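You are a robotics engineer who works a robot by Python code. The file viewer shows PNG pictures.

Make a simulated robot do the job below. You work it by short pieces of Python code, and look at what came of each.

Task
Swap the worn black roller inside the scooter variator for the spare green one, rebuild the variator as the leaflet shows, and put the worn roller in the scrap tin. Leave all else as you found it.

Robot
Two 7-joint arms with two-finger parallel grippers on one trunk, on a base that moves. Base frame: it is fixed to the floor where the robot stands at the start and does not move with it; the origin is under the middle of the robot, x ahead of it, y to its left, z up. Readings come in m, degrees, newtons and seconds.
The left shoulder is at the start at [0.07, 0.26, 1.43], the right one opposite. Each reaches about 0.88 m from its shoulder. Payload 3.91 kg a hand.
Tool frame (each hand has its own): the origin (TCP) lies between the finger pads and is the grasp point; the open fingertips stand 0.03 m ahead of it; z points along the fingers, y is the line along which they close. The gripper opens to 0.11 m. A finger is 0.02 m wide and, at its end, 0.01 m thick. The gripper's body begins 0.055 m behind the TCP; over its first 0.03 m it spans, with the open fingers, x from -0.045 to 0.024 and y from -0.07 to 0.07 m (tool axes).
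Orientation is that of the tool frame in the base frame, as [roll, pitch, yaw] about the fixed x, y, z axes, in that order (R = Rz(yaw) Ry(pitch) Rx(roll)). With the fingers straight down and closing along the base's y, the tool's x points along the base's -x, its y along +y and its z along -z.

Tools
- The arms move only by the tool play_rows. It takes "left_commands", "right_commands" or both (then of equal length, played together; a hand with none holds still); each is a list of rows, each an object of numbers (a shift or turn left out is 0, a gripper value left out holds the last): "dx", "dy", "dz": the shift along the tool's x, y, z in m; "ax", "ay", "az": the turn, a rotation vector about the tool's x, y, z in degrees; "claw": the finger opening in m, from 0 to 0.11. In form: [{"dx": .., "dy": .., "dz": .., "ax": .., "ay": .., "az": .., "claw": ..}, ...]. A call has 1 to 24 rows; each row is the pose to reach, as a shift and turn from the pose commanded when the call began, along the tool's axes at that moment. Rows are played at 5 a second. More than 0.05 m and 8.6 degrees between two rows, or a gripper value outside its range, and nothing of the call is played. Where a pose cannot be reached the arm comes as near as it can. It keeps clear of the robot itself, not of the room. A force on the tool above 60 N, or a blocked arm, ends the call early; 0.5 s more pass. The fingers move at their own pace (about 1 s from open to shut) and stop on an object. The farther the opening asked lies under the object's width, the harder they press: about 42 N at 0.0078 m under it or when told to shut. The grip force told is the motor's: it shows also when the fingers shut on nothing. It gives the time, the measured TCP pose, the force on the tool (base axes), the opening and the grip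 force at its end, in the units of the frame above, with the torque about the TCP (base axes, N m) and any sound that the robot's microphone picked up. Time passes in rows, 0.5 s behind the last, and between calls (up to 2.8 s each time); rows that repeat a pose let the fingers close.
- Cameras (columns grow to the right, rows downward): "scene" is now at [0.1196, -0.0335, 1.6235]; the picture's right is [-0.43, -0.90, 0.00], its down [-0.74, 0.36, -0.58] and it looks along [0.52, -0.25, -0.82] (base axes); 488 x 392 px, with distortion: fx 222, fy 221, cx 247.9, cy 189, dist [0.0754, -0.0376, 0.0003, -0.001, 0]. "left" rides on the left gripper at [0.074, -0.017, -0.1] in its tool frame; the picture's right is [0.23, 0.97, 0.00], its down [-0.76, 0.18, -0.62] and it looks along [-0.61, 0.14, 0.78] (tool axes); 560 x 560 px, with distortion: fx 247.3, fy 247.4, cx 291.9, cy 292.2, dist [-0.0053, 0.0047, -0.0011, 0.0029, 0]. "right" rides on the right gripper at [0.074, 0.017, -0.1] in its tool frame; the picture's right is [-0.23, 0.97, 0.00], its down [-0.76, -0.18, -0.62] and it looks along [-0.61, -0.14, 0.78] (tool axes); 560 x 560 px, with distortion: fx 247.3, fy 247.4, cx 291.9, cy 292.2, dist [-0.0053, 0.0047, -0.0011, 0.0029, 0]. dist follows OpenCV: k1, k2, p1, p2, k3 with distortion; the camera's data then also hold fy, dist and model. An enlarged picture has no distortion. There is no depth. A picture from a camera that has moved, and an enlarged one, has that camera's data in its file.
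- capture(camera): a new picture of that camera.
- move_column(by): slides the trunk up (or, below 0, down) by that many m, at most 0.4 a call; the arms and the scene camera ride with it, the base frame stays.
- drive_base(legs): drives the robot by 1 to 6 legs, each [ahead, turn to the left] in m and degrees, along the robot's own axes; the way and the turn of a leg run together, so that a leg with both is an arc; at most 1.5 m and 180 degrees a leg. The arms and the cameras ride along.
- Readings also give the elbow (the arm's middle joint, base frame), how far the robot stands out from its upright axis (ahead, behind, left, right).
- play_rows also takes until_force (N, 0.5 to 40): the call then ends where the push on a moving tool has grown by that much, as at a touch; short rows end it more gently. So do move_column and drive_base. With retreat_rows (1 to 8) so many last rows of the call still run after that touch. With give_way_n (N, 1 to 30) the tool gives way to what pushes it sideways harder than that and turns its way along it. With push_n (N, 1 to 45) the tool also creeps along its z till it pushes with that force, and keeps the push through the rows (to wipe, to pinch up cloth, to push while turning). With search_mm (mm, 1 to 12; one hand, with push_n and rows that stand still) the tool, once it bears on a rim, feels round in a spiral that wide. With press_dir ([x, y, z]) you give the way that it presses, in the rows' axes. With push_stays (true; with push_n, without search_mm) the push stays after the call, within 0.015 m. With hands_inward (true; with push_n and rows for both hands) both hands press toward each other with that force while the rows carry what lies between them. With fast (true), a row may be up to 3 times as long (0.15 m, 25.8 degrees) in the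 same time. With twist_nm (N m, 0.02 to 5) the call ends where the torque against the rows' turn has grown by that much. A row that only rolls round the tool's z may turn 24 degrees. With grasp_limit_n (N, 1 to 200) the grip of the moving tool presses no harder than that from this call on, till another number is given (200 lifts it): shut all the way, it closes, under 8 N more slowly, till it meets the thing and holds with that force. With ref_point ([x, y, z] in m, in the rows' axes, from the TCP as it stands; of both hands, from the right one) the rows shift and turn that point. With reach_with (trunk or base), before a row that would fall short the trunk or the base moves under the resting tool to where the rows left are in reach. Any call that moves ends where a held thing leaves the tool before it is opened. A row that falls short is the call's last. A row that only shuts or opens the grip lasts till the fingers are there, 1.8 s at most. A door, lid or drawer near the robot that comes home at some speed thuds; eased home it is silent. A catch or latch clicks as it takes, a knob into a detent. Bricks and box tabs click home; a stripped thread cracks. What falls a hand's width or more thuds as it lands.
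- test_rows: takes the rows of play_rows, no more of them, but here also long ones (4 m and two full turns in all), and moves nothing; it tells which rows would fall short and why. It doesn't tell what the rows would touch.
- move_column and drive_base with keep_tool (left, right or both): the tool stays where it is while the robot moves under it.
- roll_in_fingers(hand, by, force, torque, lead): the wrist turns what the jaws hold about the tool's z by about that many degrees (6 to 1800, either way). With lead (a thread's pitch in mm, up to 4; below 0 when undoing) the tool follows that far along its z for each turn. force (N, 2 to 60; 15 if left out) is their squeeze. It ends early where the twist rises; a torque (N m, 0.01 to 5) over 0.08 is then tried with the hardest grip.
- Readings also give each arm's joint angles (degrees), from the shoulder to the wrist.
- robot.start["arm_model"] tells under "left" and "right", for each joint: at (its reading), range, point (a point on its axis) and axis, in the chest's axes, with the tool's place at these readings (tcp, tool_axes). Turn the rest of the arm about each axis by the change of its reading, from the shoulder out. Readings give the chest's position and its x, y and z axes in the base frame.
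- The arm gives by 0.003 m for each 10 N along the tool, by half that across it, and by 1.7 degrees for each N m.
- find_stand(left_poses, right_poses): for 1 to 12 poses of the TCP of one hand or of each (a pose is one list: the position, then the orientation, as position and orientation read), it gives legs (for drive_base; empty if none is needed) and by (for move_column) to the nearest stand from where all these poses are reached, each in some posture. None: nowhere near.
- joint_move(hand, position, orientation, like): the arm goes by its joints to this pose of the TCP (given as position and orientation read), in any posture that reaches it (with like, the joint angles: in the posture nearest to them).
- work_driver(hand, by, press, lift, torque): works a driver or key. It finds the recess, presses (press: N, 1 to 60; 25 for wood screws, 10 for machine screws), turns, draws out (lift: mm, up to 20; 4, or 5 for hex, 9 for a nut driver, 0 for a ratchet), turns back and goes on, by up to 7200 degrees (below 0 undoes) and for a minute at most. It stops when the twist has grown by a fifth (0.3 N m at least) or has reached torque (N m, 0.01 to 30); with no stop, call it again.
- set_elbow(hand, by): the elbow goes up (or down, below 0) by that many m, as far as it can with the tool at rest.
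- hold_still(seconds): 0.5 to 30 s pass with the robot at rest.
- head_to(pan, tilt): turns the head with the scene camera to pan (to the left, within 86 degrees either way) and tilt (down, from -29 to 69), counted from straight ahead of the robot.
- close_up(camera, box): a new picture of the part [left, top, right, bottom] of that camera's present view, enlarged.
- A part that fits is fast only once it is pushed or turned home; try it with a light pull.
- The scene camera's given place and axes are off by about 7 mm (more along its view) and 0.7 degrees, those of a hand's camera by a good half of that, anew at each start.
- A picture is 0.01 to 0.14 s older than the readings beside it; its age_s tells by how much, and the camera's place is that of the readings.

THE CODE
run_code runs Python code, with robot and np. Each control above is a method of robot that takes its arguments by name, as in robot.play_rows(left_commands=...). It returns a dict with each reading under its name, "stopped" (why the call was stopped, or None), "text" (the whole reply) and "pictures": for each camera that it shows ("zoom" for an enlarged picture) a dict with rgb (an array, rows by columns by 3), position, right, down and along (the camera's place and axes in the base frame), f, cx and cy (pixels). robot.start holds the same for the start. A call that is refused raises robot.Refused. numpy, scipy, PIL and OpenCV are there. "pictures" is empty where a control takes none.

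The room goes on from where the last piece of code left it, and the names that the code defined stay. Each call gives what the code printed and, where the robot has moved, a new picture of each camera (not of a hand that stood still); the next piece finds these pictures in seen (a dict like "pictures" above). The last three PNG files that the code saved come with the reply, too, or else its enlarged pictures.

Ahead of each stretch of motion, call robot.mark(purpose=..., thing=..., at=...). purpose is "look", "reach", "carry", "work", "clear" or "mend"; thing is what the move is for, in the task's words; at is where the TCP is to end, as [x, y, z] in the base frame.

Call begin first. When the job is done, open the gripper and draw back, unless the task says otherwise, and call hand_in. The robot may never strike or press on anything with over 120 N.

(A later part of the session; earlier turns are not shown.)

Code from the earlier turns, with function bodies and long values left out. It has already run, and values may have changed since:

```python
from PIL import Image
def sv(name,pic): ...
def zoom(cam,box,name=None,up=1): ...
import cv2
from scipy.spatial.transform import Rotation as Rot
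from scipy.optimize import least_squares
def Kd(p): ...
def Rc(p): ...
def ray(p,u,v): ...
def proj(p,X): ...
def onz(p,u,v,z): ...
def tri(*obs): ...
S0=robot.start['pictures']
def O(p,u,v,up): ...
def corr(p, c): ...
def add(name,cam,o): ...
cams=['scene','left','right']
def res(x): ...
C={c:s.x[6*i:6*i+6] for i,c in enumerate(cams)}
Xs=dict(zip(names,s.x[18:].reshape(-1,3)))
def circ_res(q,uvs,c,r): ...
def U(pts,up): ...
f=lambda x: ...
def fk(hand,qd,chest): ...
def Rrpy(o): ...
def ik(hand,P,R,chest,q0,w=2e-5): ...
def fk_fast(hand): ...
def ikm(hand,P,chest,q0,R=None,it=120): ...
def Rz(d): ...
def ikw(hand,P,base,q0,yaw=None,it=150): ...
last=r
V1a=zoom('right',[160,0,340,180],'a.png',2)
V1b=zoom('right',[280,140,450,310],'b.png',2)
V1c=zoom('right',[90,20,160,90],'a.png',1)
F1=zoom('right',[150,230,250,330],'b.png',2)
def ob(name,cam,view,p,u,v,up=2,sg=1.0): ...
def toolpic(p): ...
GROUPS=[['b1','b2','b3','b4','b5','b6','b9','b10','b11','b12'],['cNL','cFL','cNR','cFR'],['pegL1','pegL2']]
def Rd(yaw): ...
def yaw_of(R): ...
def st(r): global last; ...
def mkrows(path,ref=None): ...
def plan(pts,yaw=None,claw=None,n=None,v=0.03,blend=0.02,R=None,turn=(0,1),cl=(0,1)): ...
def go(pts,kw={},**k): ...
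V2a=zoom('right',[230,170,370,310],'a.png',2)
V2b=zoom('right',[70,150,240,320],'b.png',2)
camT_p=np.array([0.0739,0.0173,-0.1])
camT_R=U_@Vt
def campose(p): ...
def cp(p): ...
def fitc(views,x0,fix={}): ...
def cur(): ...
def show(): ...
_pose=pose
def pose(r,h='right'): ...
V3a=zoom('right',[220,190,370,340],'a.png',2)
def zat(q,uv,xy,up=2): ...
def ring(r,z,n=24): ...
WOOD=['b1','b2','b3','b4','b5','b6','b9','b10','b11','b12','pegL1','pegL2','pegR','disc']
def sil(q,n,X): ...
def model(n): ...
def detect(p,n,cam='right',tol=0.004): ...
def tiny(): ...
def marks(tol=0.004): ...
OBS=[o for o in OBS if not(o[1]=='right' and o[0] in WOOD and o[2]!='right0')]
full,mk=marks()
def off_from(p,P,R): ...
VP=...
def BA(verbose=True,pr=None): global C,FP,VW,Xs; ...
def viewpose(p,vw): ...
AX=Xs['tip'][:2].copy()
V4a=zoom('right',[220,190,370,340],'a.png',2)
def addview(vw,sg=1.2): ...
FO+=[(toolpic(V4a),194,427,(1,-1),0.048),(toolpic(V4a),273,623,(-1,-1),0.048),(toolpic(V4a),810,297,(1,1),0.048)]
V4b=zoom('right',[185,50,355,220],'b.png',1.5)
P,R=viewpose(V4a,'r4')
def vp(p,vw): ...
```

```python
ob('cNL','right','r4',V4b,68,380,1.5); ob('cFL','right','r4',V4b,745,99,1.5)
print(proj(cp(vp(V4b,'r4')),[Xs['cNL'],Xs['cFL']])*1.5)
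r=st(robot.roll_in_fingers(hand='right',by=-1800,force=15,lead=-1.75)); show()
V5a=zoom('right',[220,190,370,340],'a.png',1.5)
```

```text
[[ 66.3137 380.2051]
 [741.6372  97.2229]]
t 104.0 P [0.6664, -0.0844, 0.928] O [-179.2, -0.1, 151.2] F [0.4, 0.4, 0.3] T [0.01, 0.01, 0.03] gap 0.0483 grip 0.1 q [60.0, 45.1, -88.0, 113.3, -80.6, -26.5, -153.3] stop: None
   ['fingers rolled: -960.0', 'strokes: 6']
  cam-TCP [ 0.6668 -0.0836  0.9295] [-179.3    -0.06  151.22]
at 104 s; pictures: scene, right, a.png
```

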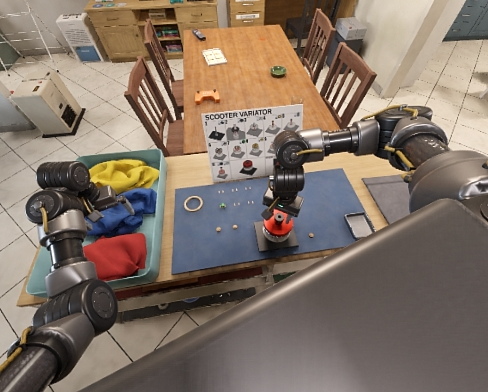

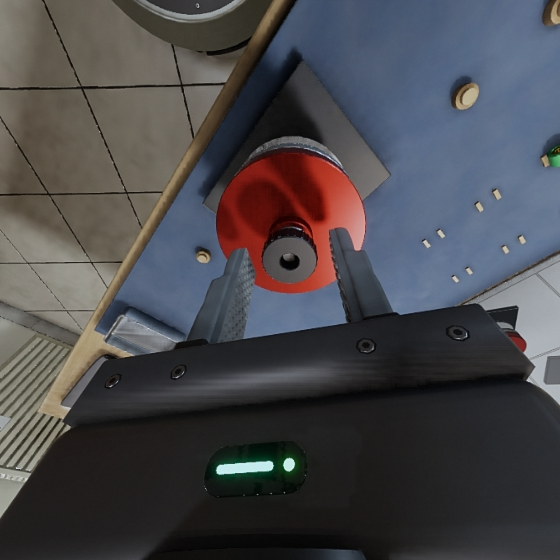

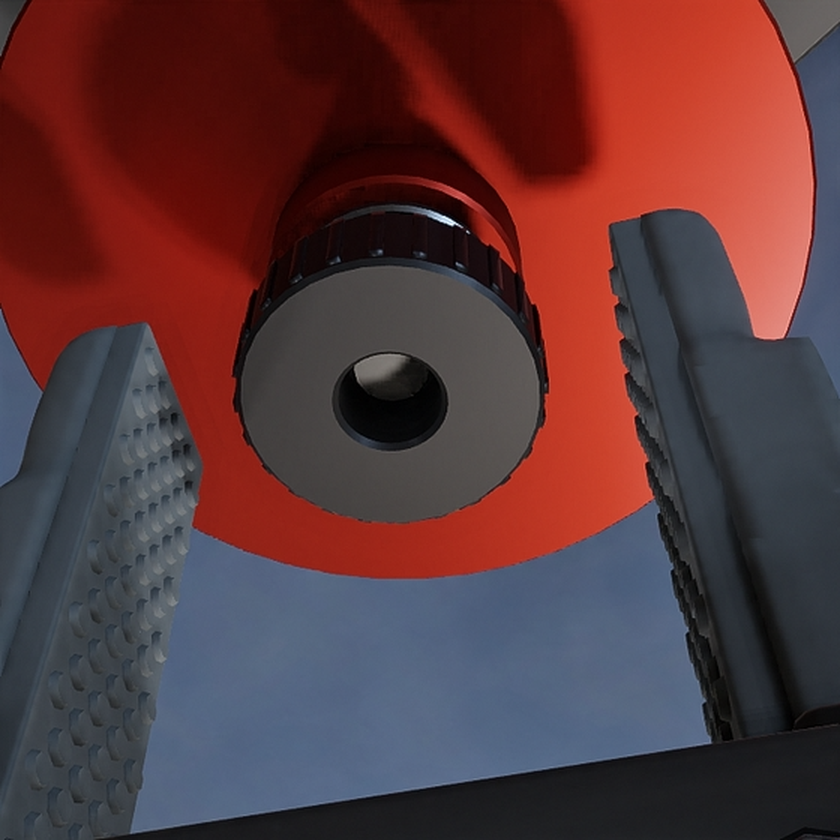

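```python
print(r['text'][-300:])
addview('r5')
BA(pr=['tip','b11','pegR'])
P,R=viewpose(V5a,'r5'); print(P,Rot.from_matrix(R).as_euler('xyz',degrees=True).round(2))
print('nut top now',fitc([(vp(V5a,'r5'),[(390,265),(241,398),(543,395),(392,522),(285,302),(498,303),(498,485),(287,485)],1.5)],[*AX,0.904,0.016],dict(r=0.0153)))
print('nut top now',fitc([(vp(V5a,'r5'),[(390,265),(241,398),(543,395),(392,522),(285,302),(498,303),(498,485),(287,485)],1.5)],[*AX,0.904,0.016],dict(x=Xs['tip'][0],y=Xs['tip'][1])))
tiny()
```

```text
wn, up): [-0.892, 0.048]
robot x, y, heading: [0.1956, 0.0359, 22.1]
stands out: [0.652, 0.284, 0.323, 0.573]
chest position: [0.1957, 0.038, 1.3834]
chest axes: [[0.9261, 0.3772, -0.0002], [-0.3772, 0.9261, 0.0001], [0.0002, 0.0, 1.0]]
head pan, tilt: [-25.7, 54.9]
fingers rolled: -960.0
strokes: 6
['b3', 'b4', 'b5', 'b6', 'b9', 'b10', 'b11', 'b12', 'pegL2', 'pegR']
cost 36.9 328 [(('cNR', 'right0'), 2.4), (('cNR', 'right0'), -2.2)]
finger [0.0098 0.0009 0.0301]
right [ 0.0011  0.0015 -0.0024] [-0.2405  0.079  -0.2158] sd [0.0002 0.0005 0.0007] [0.0724 0.0648 0.06  ]
tip [ 0.6655 -0.0835  0.9027] [0.0003 0.0003 0.0009]
b11 [0.8183 0.0096 0.7634] [0.0007 0.0005 0.0012]
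pegR [ 0.6532 -0.2208  0.7722] [0.0004 0.0005 0.0011]
[ 0.6663 -0.0837  0.9283] [-179.28   -0.11  151.19]
nut top now (array([ 0.6652, -0.0831,  0.9104,  0.0153]), 6e-05)
nut top now (array([ 0.6655, -0.0835,  0.9096,  0.0154]), 0.00011)
at 104 s; pictures: none.png
```

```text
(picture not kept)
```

```python
r=st(robot.roll_in_fingers(hand='right',by=-1260,force=15,lead=-1.6)); show()
V6a=zoom('right',[220,190,370,340],'a.png',1.5)
```

```text
t 135.0 P [0.6651, -0.0826, 0.9349] O [-179.0, 0.0, 151.7] F [0.2, 0.3, -0.3] T [-0.02, -0.02, 0.02] gap 0.0312 grip 12.3 q [65.9, 44.8, -95.8, 114.5, -76.6, -24.3, -151.7] stop: it has come off its thread and is still held
   ['fingers rolled: -360.0', 'strokes: 3', 'stopped: it has come off its thread and is still held']
  cam-TCP [ 0.665  -0.0835  0.9363] [-178.91   -0.07  151.73]
at 135 s; pictures: scene, right, a.png
```

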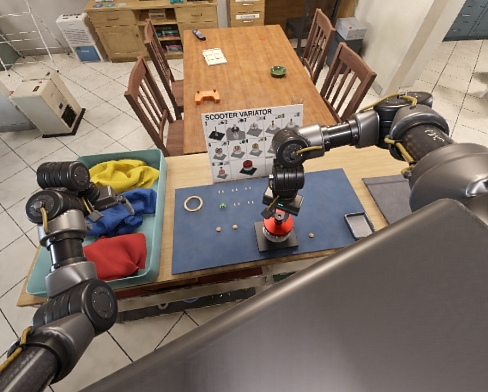

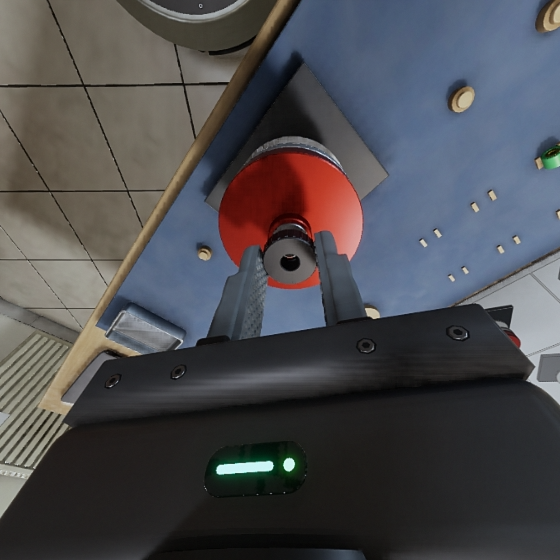

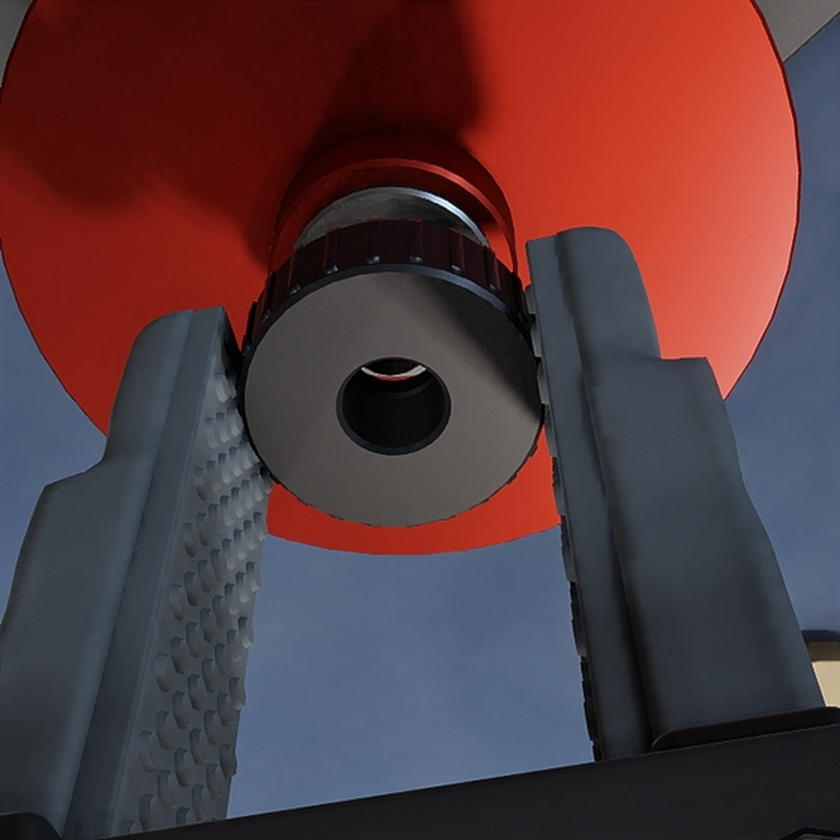

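```python
def fit_tool(p,pts,up,x0,fix={}):
    """circle about the tool's z, in the tool frame"""
    return fitc([(toolpic(p),pts,up)],x0,fix)
print('nut in tool',fit_tool(V6a,[(393,271),(245,400),(542,398),(394,526),(288,308),(498,308),(498,489),(289,489)],1.5,[0,0,0.018,0.0153],dict(r=0.0153)))
def cur():
    P,R=campose(robot.capture(camera='right')['pictures']['right']); P2,R2=_pose(last)
    return (P+P2)/2,Rot.from_matrix([R,R2]).mean().as_matrix()
NUT=np.array([0.715,-0.30]); MAT=0.7603
robot.mark(purpose='carry',thing='variator nut',at=[0.715,-0.30,0.79])
P0,_=cur()
go([[P0[0],P0[1],0.965],[*NUT,0.93],[*NUT,0.803]],yaw=400,blend=[0.02,0.07]); show()
def down(d,n=None,f=3,step=0.004,**kw):
    n=n or int(np.ceil(d/step))
    return st(robot.play_rows(right_commands=[dict(dz=d*(i+1)/n) for i in range(n)],until_force=f,**kw))
down(0.018,step=0.003); show()
```

```text
nut in tool (array([0.0001, 0.0002, 0.0188, 0.0153]), 3e-05)
t 138.9 P [0.7157, -0.2998, 0.8026] O [-179.7, 0.0, 40.1] F [-0.2, -0.1, -0.5] T [0.01, 0.0, -0.02] gap 0.0305 grip 40.1 q [50.0, 62.4, -102.3, 84.4, -40.1, -12.8, -89.9] stop: None
   ["right joints allow a turn about the tool's z of: [280.0, -90.0]"]
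  cam-TCP [ 0.7153 -0.2994  0.8024] [-179.69   -0.03   40.09]
t 140.2 P [0.7151, -0.3006, 0.7964] O [-179.7, 0.0, 40.2] F [0.0, 0.3, 0.5] T [0.02, -0.01, 0.01] gap 0.0305 grip 39.9 q [49.4, 61.8, -102.3, 83.1, -39.4, -12.4, -90.4] stop: stopped in row 4 (right hand): the force on the tool changed by as much as was asked; the commanded pose now lies on the row's line, as far along as the tool got
   ["right joints allow a turn about the tool's z of: [280.0, -90.0]", "stopped in row 4 (right hand): the force on the tool changed by as much as was asked; the commanded pose now lies on the row's line, as far along as the tool got"]
  cam-TCP [ 0.7154 -0.2998  0.7967] [-179.72   -0.05   40.23]
at 140 s; pictures: scene, right
```

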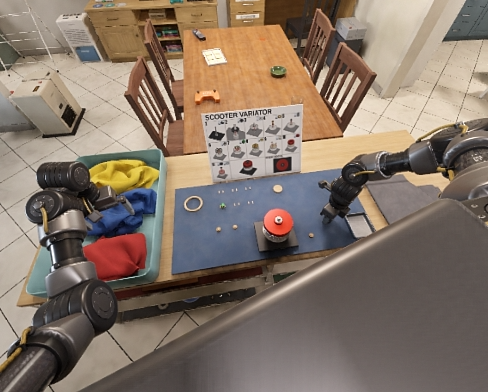

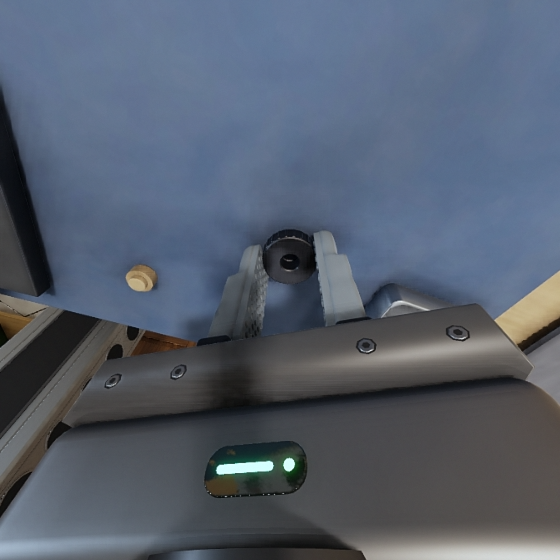

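```python
V7a=zoom('right',[235,195,345,305],'a.png',1.5)
V7b=zoom('right',[0,190,170,360],'b.png',1.5)
q=cp(V7b); print(proj(q,[Xs['pegR'],Xs['cNR'],Xs['cNR']-[0,0,0.014]])*1.5)
V7s=zoom('scene',[295,185,375,249],'c.png',2)
```

```text
[[688.4562 459.0329]
 [190.3373 520.7837]
 [268.8731 458.9932]]
at 140 s; pictures: a.png, b.png, c.png
```

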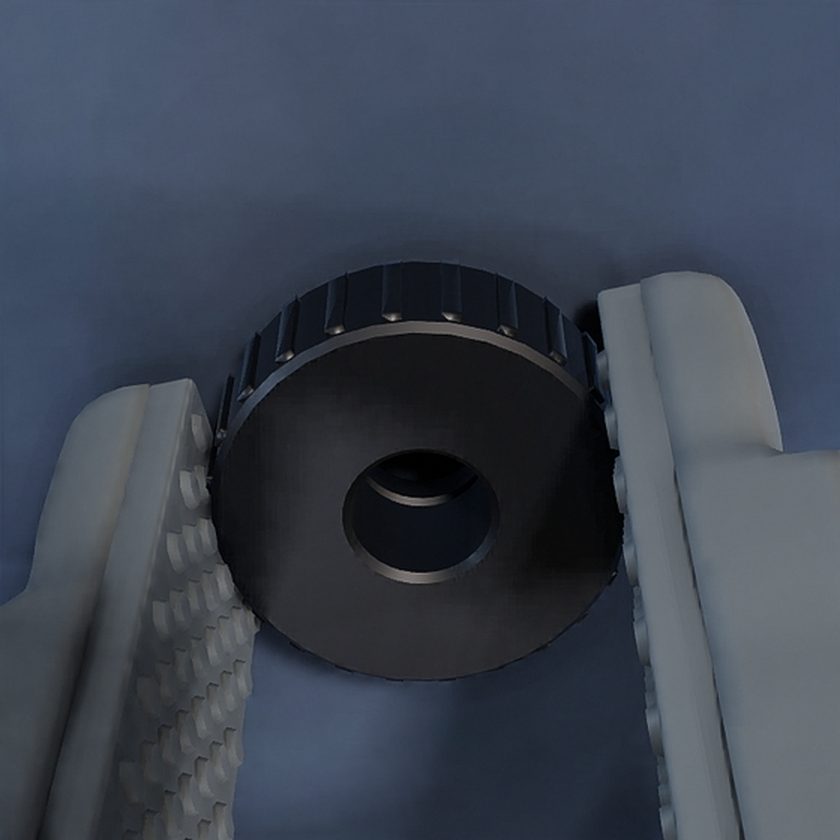

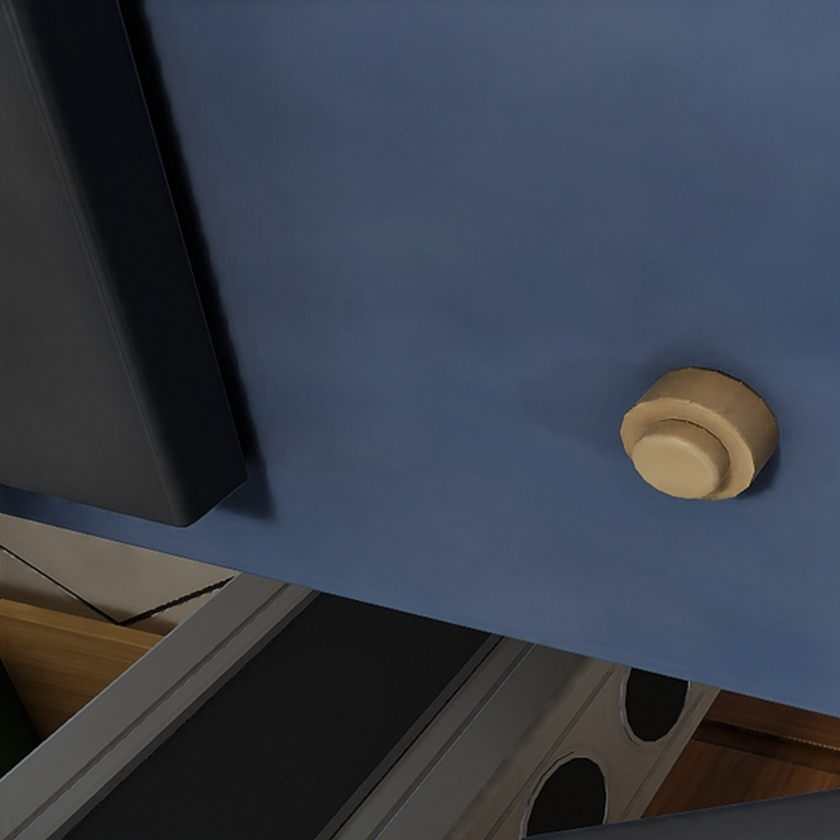

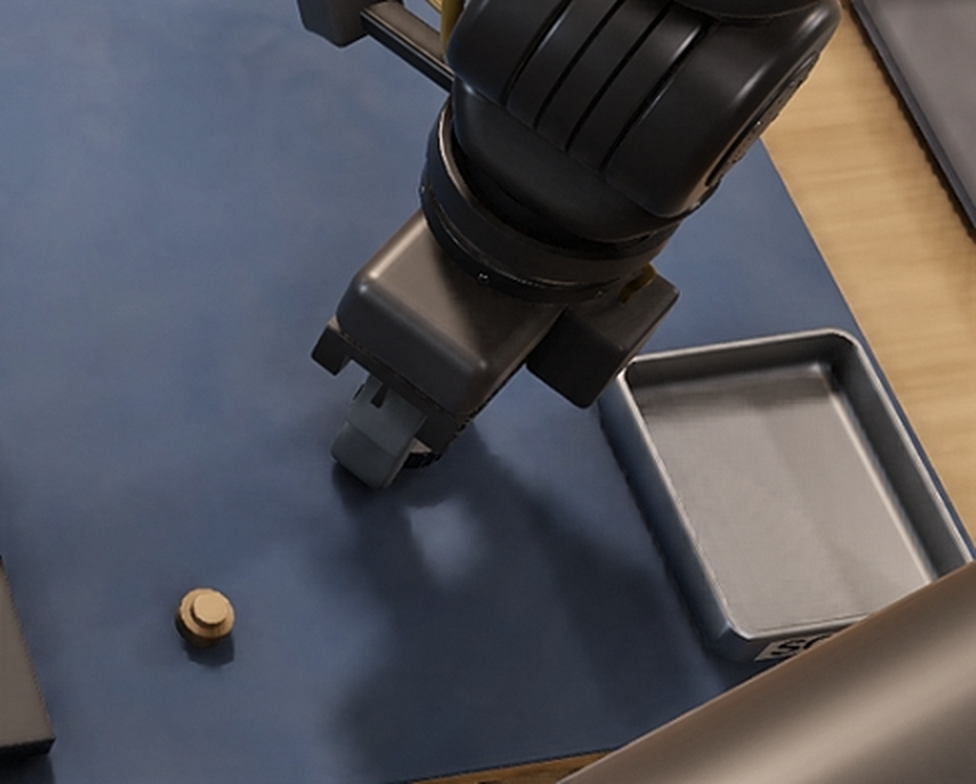

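```python
ob('pegR','right','r7',V7b,675,467,1.5); ob('cNR','right','r7',V7b,181,525,1.5,1.5); VP['r7']=off_from(V7b,*_pose(last))/2
BA(pr=['tip','b11','pegR','cNR'])
P,R=viewpose(V7b,'r7'); print(P)
q=cp(vp(V7b,'r7'))
print('base foot',zat(q,(247,478),Xs['cNR'],1.5))
print('peg top',fitc([(vp(V7b,'r7'),[(633,455),(665,435),(705,452),(717,480),(690,498),(650,485)],1.5)],[0.653,-0.22,0.772,0.005],dict(z=Xs['pegR'][2])))
fp=dict(x=Xs['pegR'][0],y=Xs['pegR'][1])
print('peg shoulder',fitc([(vp(V7b,'r7'),[(621,425),(640,403),(675,398),(720,415),(750,450),(748,485),(722,499)],1.5)],[0.653,-0.22,0.768,0.008],fp))
print('peg foot',fitc([(vp(V7b,'r7'),[(668,373),(700,367),(740,381),(770,410),(779,440)],1.5)],[0.653,-0.22,0.76,0.008],fp))
nt=fit_tool(V7a,[(420,333),(214,510),(624,510),(425,680),(275,378),(560,378),(570,625),(275,630)],1.5,[0,0,0.018,0.0153],dict(r=0.0153)); print('nut top',nt)
f0=dict(x=nt[0][0],y=nt[0][1])
print('bore',fit_tool(V7a,[(353,515),(420,570),(490,515)],1.5,[0,0,0.019,0.005],dict(f0,z=nt[0][2]+0.0007)))
for uv in [(420,503),(420,494),(420,480)]: print('step',fit_tool(V7a,[uv],1.5,[0,0,0.03,0.005],dict(f0,r=0.005)))
print('knurl foot',fit_tool(V7a,[(422,261)],1.5,[0,0,0.03,0.005],dict(f0,r=0.016)))
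V7v=zoom('scene',[255,200,305,240],'a.png',2)
```

```text
cost 38.5 338 [(('cNR', 'right0'), 2.3), (('cNR', 'right0'), -2.3), (('pegR', 'right0'), 2.2)]
finger [0.0098 0.0009 0.0301]
right [ 0.0012  0.0015 -0.0025] [-0.2534  0.0642 -0.1989] sd [0.0002 0.0005 0.0007] [0.0717 0.0625 0.0583]
tip [ 0.6654 -0.0836  0.9029] [0.0003 0.0003 0.0008]
b11 [0.8178 0.0094 0.7641] [0.0006 0.0005 0.0011]
pegR [ 0.6529 -0.2205  0.7731] [0.0004 0.0004 0.0009]
cNR [ 0.6131 -0.1627  0.7751] [0.0004 0.0003 0.0009]
[ 0.7158 -0.2998  0.7964]
base foot 0.7641060051297985
peg top (array([ 0.6527, -0.2205,  0.7731,  0.0053]), 0.00014)
peg shoulder (array([ 0.6529, -0.2205,  0.7695,  0.0084]), 0.00011)
peg foot (array([ 0.6529, -0.2205,  0.762 ,  0.0083]), 0.00011)
nut top (array([0.0008, 0.0002, 0.0177, 0.0153]), 9e-05)
bore (array([0.0008, 0.0002, 0.0184, 0.0052]), 0.00016)
step (array([0.0008, 0.0002, 0.0279, 0.005 ]), 0.0)
step (array([0.0008, 0.0002, 0.0293, 0.005 ]), 0.0)
step (array([0.0008, 0.0002, 0.0314, 0.005 ]), 0.0)
knurl foot (array([0.0008, 0.0002, 0.0275, 0.016 ]), 0.0)
at 140 s; pictures: a.png
```

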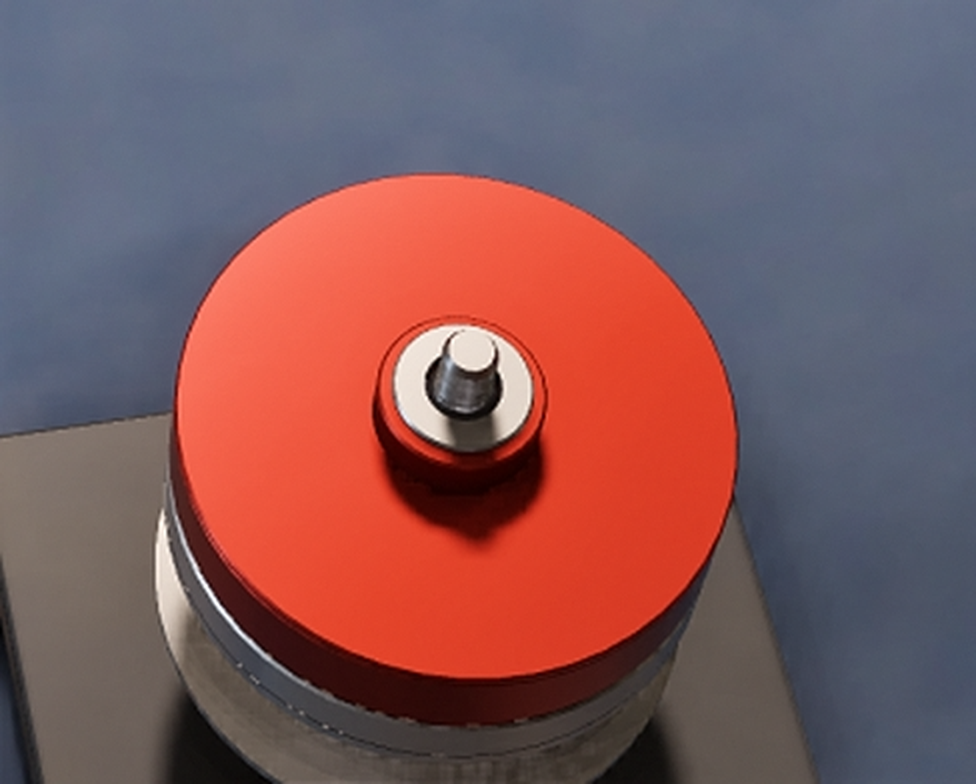

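```python
AX=Xs['tip'][:2].copy(); MAT=0.7628
NUTPOSE=viewpose(V7b,'r7')
robot.mark(purpose='clear',thing='variator nut',at=[0.7158,-0.2998,0.83])
st(robot.play_rows(right_commands=[dict(claw=0.044)]))
robot.mark(purpose='reach',thing='washer',at=[float(AX[0]),float(AX[1]),0.918])
P0,_=cur()
go([[P0[0],P0[1],0.90],[*(AX+(P0[:2]-AX)*0.3),0.955],[*AX,0.945]],yaw=360,claw=0.034,cl=(0.25,1),turn=(0.15,0.95),blend=[0.06,0.04]); show()
V8a=zoom('right',[240,180,340,280],'a.png',2)
```

```text
t 141.0 P [0.7148, -0.2996, 0.7954] O [-179.8, 0.0, 40.2] F [0.2, 0.5, -0.4] T [0.01, -0.01, 0.02] gap 0.0434 grip 0.0 q [49.3, 61.8, -102.3, 83.3, -39.3, -12.6, -90.4] stop: None
   ["right joints allow a turn about the tool's z of: [280.0, -90.0]"]
t 144.4 P [0.6664, -0.0829, 0.9457] O [180.0, -0.1, -0.5] F [0.1, -0.4, 0.8] T [-0.02, 0.02, 0.03] gap 0.0334 grip 0.0 q [71.2, 45.2, -102.0, 116.9, -72.8, -23.2, 2.2] stop: None
   ["right joints allow a turn about the tool's z of: [170.0, -170.0]"]
  cam-TCP [ 0.666  -0.0829  0.9455] [179.97  -0.11  -0.45]
at 144 s; pictures: scene, right, a.png
```

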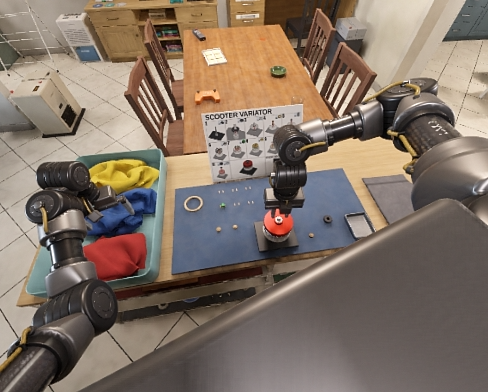

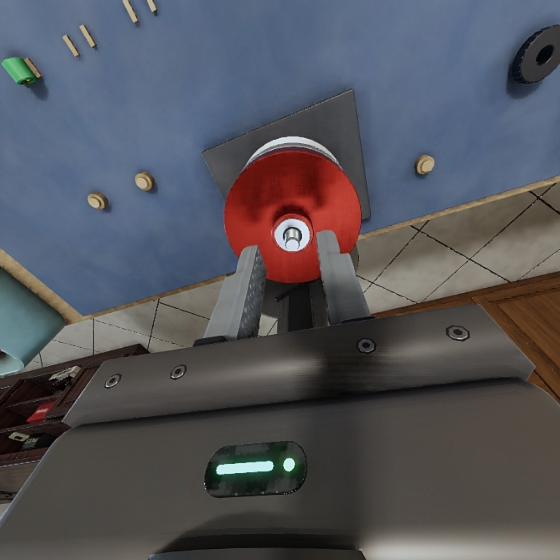

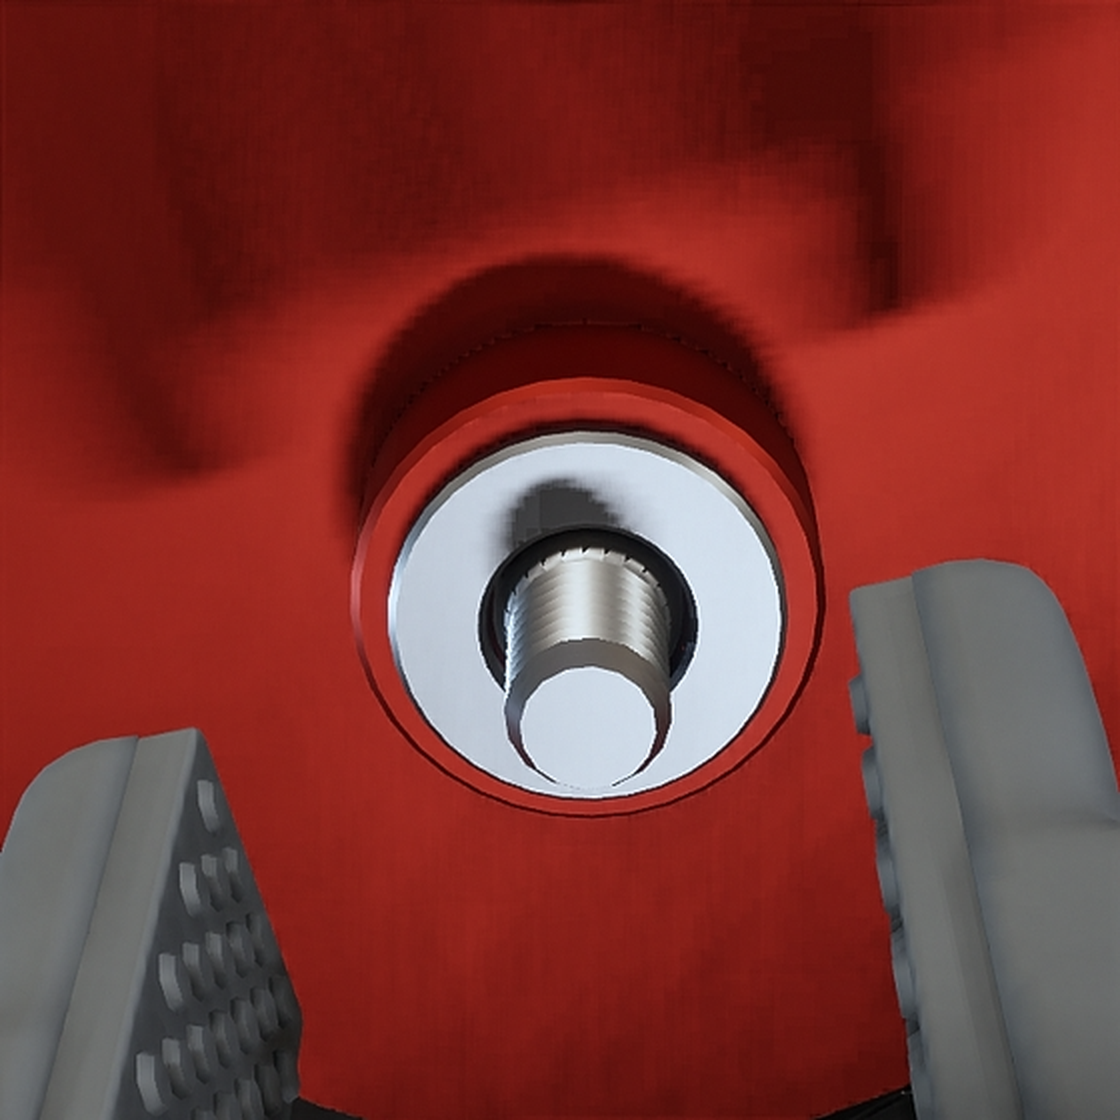

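```python
addview('r8'); ob('tip','right','r8',V8a,588,727)
FO+=[(toolpic(V8a),196,726,(1,-1),0.034),(toolpic(V8a),849,591,(1,1),0.034)]
BA(pr=['tip','pegR']); AX=Xs['tip'][:2].copy(); fa=dict(x=AX[0],y=AX[1])
print(viewpose(V8a,'r8')[0])
q=vp(V8a,'r8')
print('washer top',fitc([(q,[(585,444),(398,620),(779,620),(590,797),(450,495),(722,495),(725,745),(455,745)],2)],[*AX,0.889,0.012],fa))
print('washer top free',fitc([(q,[(585,444),(398,620),(779,620),(590,797),(450,495),(722,495),(725,745),(455,745)],2)],[*AX,0.889,0.012],dict(z=0.8895)))
print('washer bore',fitc([(q,[(588,526),(478,622),(697,622),(510,555),(668,557)],2)],[*AX,0.889,0.006],fa))
print('washer foot',fitc([(q,[(585,430)],2)],[*AX,0.889,0.012],dict(fa,r=0.012)))
print('hub top',fitc([(q,[(585,392),(360,600),(817,600),(590,813),(425,455),(750,455)],2)],[*AX,0.887,0.014],fa))
print('hub side top',fitc([(q,[(585,377),(351,600),(825,600)],2)],[*AX,0.887,0.014],fa))
print('hub foot',fitc([(q,[(585,321)],2)],[*AX,0.877,0.014],dict(fa,r=0.015)))
print('shaft',np.linalg.norm(onz(cp(q),*U([(504,710)],2)[0],0.9)-onz(cp(q),*U([(672,710)],2)[0],0.9)))
tiny()
```

```text
['b9', 'b10', 'pegL1', 'pegL2', 'pegR']
cost 42.8 360 [(('cNR', 'right0'), 2.3), (('cNR', 'right0'), -2.3), (('pegR', 'right0'), 2.2)]
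finger [0.0098 0.0008 0.0301]
right [ 0.0011  0.0015 -0.0022] [-0.231   0.0806 -0.1991] sd [0.0002 0.0005 0.0006] [0.0636 0.0579 0.0563]
tip [ 0.6653 -0.0837  0.9029] [0.0003 0.0003 0.0008]
pegR [ 0.6529 -0.2205  0.773 ] [0.0003 0.0003 0.0009]
[ 0.6666 -0.0824  0.9455]
washer top (array([ 0.6653, -0.0837,  0.89  ,  0.0119]), 9e-05)
washer top free (array([ 0.665 , -0.0837,  0.8895,  0.0119]), 7e-05)
washer bore (array([ 0.6653, -0.0837,  0.8902,  0.0068]), 3e-05)
washer foot (array([ 0.6653, -0.0837,  0.8883,  0.012 ]), 0.0)
hub top (array([ 0.6653, -0.0837,  0.888 ,  0.0142]), 6e-05)
hub side top (array([ 0.6653, -0.0837,  0.8873,  0.0149]), 4e-05)
hub foot (array([ 0.6653, -0.0837,  0.8784,  0.015 ]), 0.0)
shaft 0.009973572247039132
at 144 s; pictures: none.png
```

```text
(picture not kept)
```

```python
REF=[None]
_cur=cur
def cur():
    if REF[0] is not None and REF[0][0] is last: return REF[0][1]
    return _cur()
def setref(PR): REF[0]=(last,PR)
def fix(extra=[],verbose=True):
    """place of the tool from the wooden marks (and extra (pic,u,v,X,sigma)), with the readings as a weak prior"""
    global FIXV
    full,mk=marks(); v0=off_from(full,*_pose(last))/2
    def f(v):
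        r=list((v-v0)[:3]/0.00055)+list((v-v0)[3:]/np.radians(0.06))
        for n,z,d in mk: r+=list((proj(corr(z,C['right']+v),Xs[n])[0]-d)/1.5)
        for z,u,w,X,sg in extra: r+=list((proj(corr(z,C['right']+v),X)[0]-U([(u,w)],2)[0])/sg)
        return np.array(r)
    s=least_squares(f,v0,x_scale=0.001,loss='soft_l1',f_scale=2); FIXV=s.x
    P,R=campose(corr(full,s.x)); setref((P,R))
    if verbose: print('  fix',P,Rot.from_matrix(R).as_euler('xyz',degrees=True).round(2),[m[0] for m in mk],'cost',round(s.cost,1))
    return P,R
def fx(p): return corr(p,FIXV)
def overlay(p,curves,name,up=2,gain=1.0):
    im=cv2.resize(np.clip(p['rgb']*gain,0,255).astype(np.uint8),None,fx=up,fy=up,interpolation=cv2.INTER_CUBIC); q=cp(p)
    for cu in curves:
        for u,v in proj(q,cu): cv2.circle(im,(int(round(((u+.5)*up-.5)*16)),int(round(((v+.5)*up-.5)*16))),24,(0,255,0),-1,cv2.LINE_AA,4)
    Image.fromarray(im).save(name)
def circ(xy,z,r,n=36): return ring(r,z,n)+[xy[0],xy[1],0]
setref(viewpose(V8a,'r8'))
go([[*AX,0.9225]],yaw=360,claw=0.028,v=0.012); fix()
Z=zoom('right',[240,200,340,300]); overlay(fx(Z),[circ(AX,0.89,0.0119),circ(AX,0.9029,0.004,12)],'a.png')
```

```text
t 145.6 P [0.6667, -0.0837, 0.923] O [179.9, -0.1, 0.0] F [-0.5, 0.3, -0.8] T [-0.02, -0.01, -0.02] gap 0.0286 grip 0.0 q [68.2, 44.8, -102.4, 113.7, -69.9, -25.2, -1.8] stop: None
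   ["right joints allow a turn about the tool's z of: [170.0, -170.0]"]
  fix [ 0.6659 -0.0837  0.9222] [179.89  -0.05   0.  ] ['b9', 'b10', 'pegL1', 'pegL2', 'pegR'] cost 2.1
at 146 s; pictures: scene, right, a.png
```

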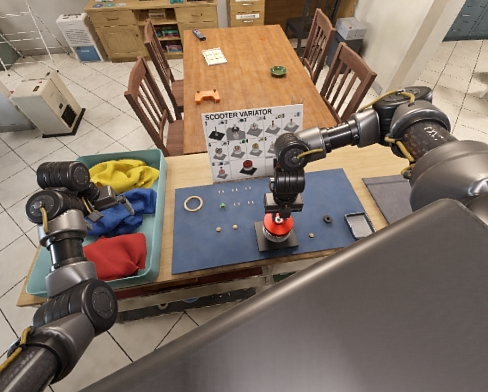

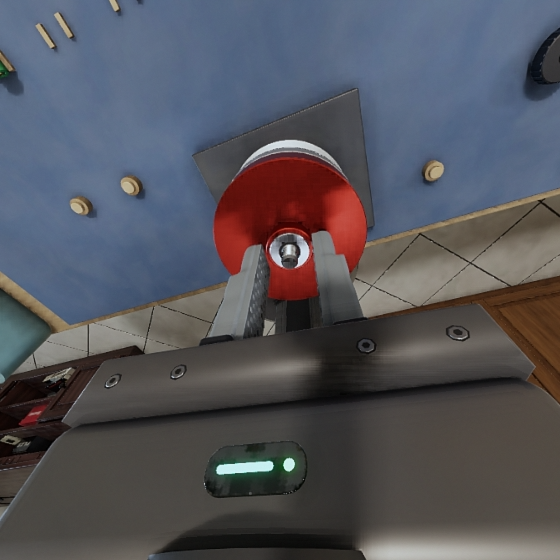

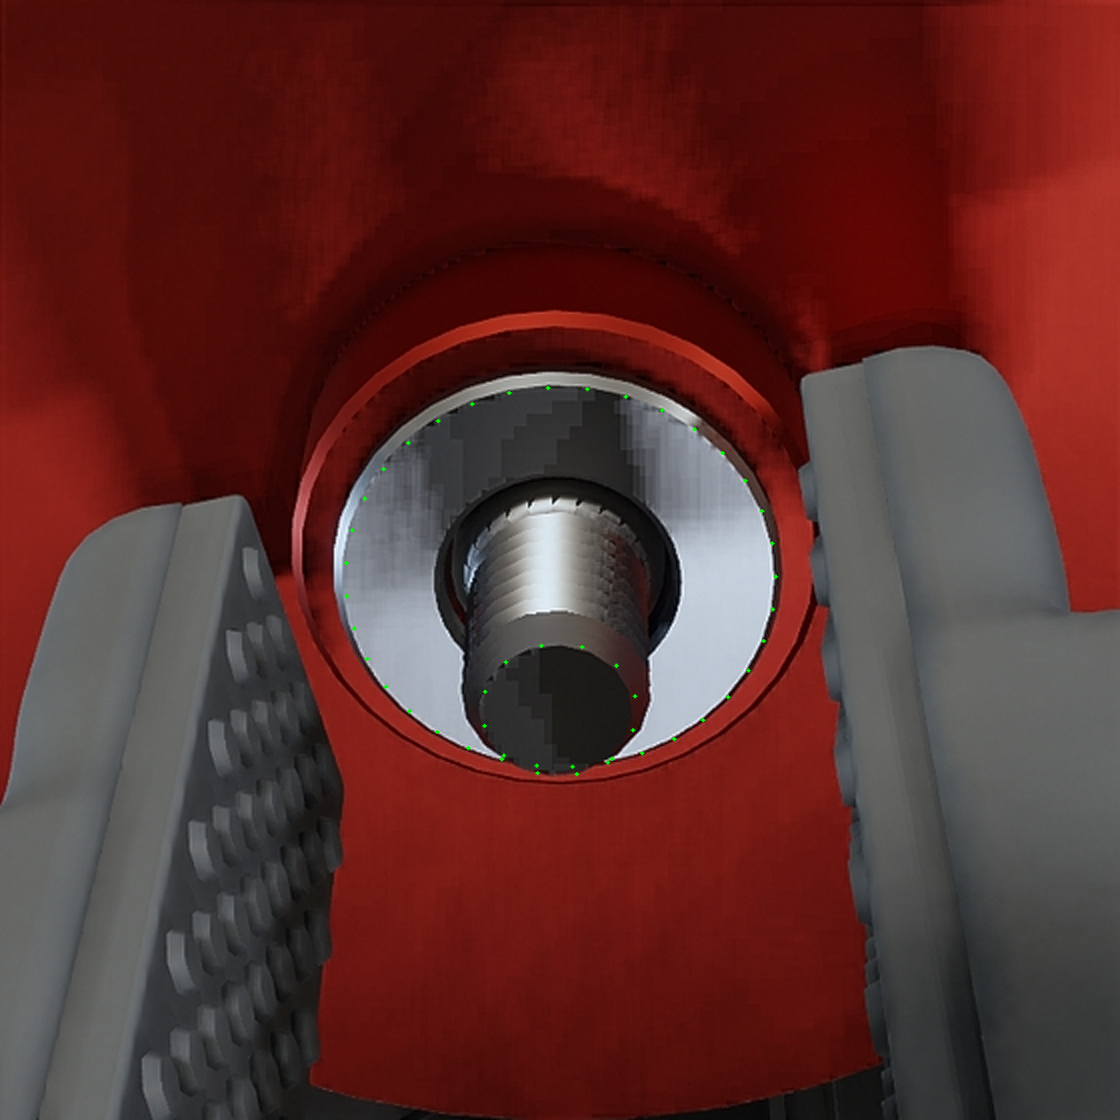

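```python
st(robot.play_rows(right_commands=[dict(dx=-0.0005*min(1,(i+1)/2),dz=0.0052*(i+1)/6) for i in range(6)],until_force=1.8)); fix()
Z=zoom('right',[240,200,340,300]); overlay(fx(Z),[circ(AX,0.89,0.0119),circ(AX,0.9029,0.004,12)],'a.png',1.5)
```

```text
t 147.6 P [0.6653, -0.0841, 0.9181] O [179.9, -0.1, 0.1] F [0.1, -0.3, 0.3] T [-0.02, 0.02, 0.0] gap 0.0286 grip 0.0 q [67.7, 44.7, -102.5, 113.2, -69.4, -25.5, -2.3] stop: stopped in row 6 (right hand): the force on the tool changed by as much as was asked; the commanded pose now lies on the row's line, as far along as the tool got
   ["right joints allow a turn about the tool's z of: [170.0, -170.0]", "stopped in row 6 (right hand): the force on the tool changed by as much as was asked; the commanded pose now lies on the row's line, as far along as the tool got"]
  fix [ 0.6648 -0.0838  0.9181] [179.95  -0.12   0.01] ['b9', 'b10', 'pegL1', 'pegL2', 'pegR'] cost 1.6
at 148 s; pictures: scene, right, a.png
```

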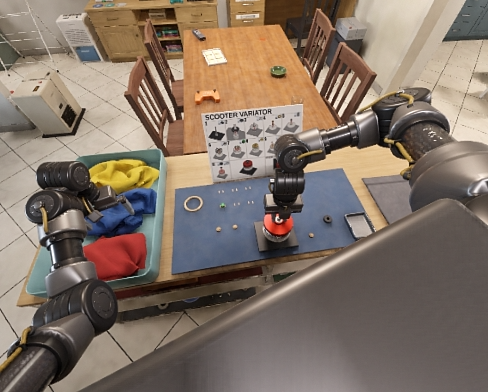

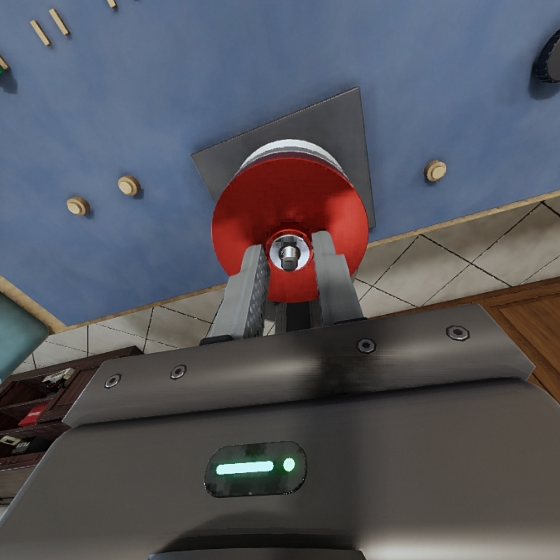

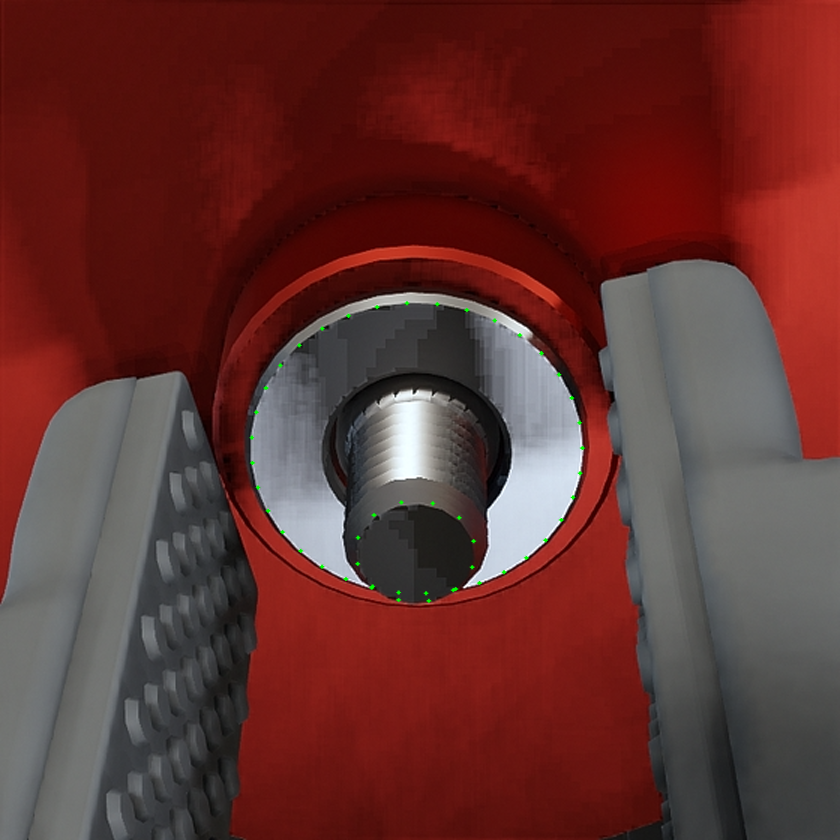

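```python
st(robot.play_rows(right_commands=[dict(dz=-0.0002,claw=0.0),dict(dz=-0.0002)],grasp_limit_n=10))
if 0.020<last['right_finger_gap']<0.0255:
    robot.mark(purpose='carry',thing='washer',at=[0.6529,-0.2205,0.80])
    st(robot.play_rows(right_commands=[dict(dz=-0.002),dict(dz=-0.005),dict(dz=-0.008)]))
fix()
Z=zoom('right',[240,200,340,300],'a.png',1.5)
```

```text
t 148.8 P [0.6648, -0.0841, 0.9181] O [179.9, 0.0, 0.0] F [-0.1, -0.6, 0.2] T [-0.01, 0.02, 0.0] gap 0.0228 grip 12.3 q [67.6, 44.7, -102.5, 113.3, -69.5, -25.6, -2.2] stop: None
   ["right joints allow a turn about the tool's z of: [170.0, -170.0]"]
t 149.6 P [0.665, -0.0851, 0.9265] O [179.9, -0.1, 0.0] F [0.1, -0.2, -0.2] T [0.0, -0.02, 0.0] gap 0.0228 grip 12.2 q [68.5, 45.0, -102.2, 114.5, -70.5, -25.0, -1.1] stop: None
   ["right joints allow a turn about the tool's z of: [170.0, -170.0]"]
  fix [ 0.6649 -0.0842  0.9265] [179.97  -0.1   -0.01] ['b9', 'b10', 'pegL1', 'pegL2', 'pegR'] cost 1.1
at 150 s; pictures: scene, right, a.png
```

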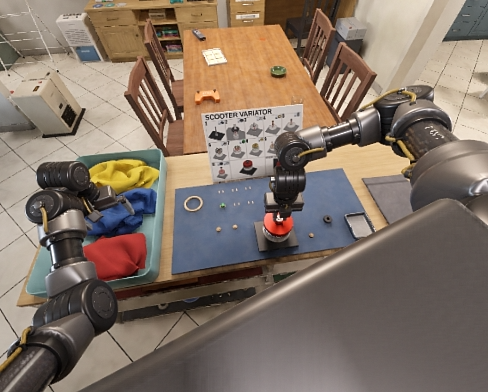

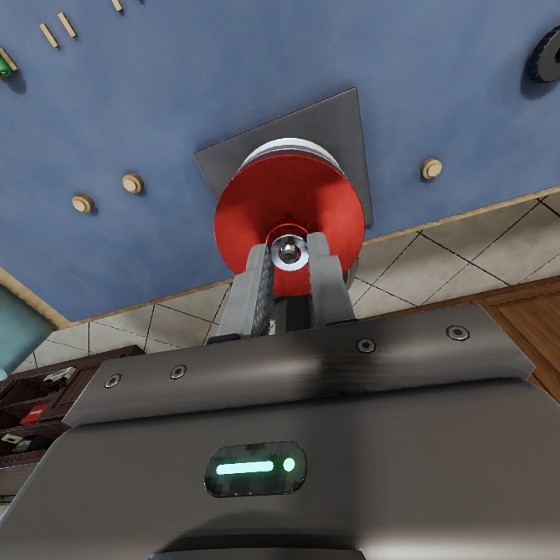

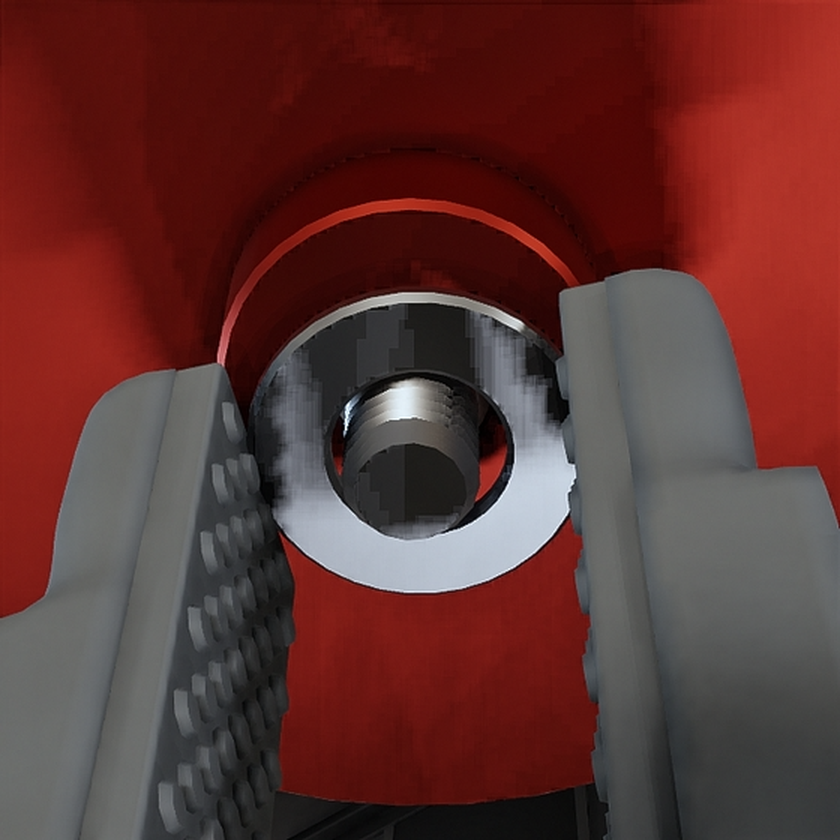

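```python
w=fit_tool(Z,[(415,303),(418,593),(300,340),(525,335),(285,541),(560,535),(256,430)],1.5,[0,0,0.028,0.0119],dict(r=0.0119)); print('washer in tool',w)
PEG=Xs['pegR'][:2].copy()
P0,_=cur()
go([[P0[0],P0[1],0.955],[*PEG,0.945],[*PEG,0.808]],yaw=360,blend=[0.012,0.06],v=0.022); fix()
Z=zoom('right',[240,195,340,295]); overlay(fx(Z),[circ(PEG,0.773,0.0053,16),circ(PEG,0.7695,0.0084,16)],'a.png',1.5)
```

```text
washer in tool (array([0.0015, 0.0004, 0.0259, 0.0119]), 0.00021)
t 153.5 P [0.6537, -0.2202, 0.8072] O [179.9, 0.0, 0.0] F [-0.1, 0.2, 0.1] T [0.03, 0.0, 0.02] gap 0.0228 grip 12.5 q [52.1, 58.0, -107.8, 99.4, -41.3, -26.2, -35.1] stop: None
   ["right joints allow a turn about the tool's z of: [220.0, -150.0]"]
  fix [ 0.6531 -0.2208  0.8075] [179.98   0.01   0.07] [] cost 0.0
at 154 s; pictures: scene, right, a.png
```

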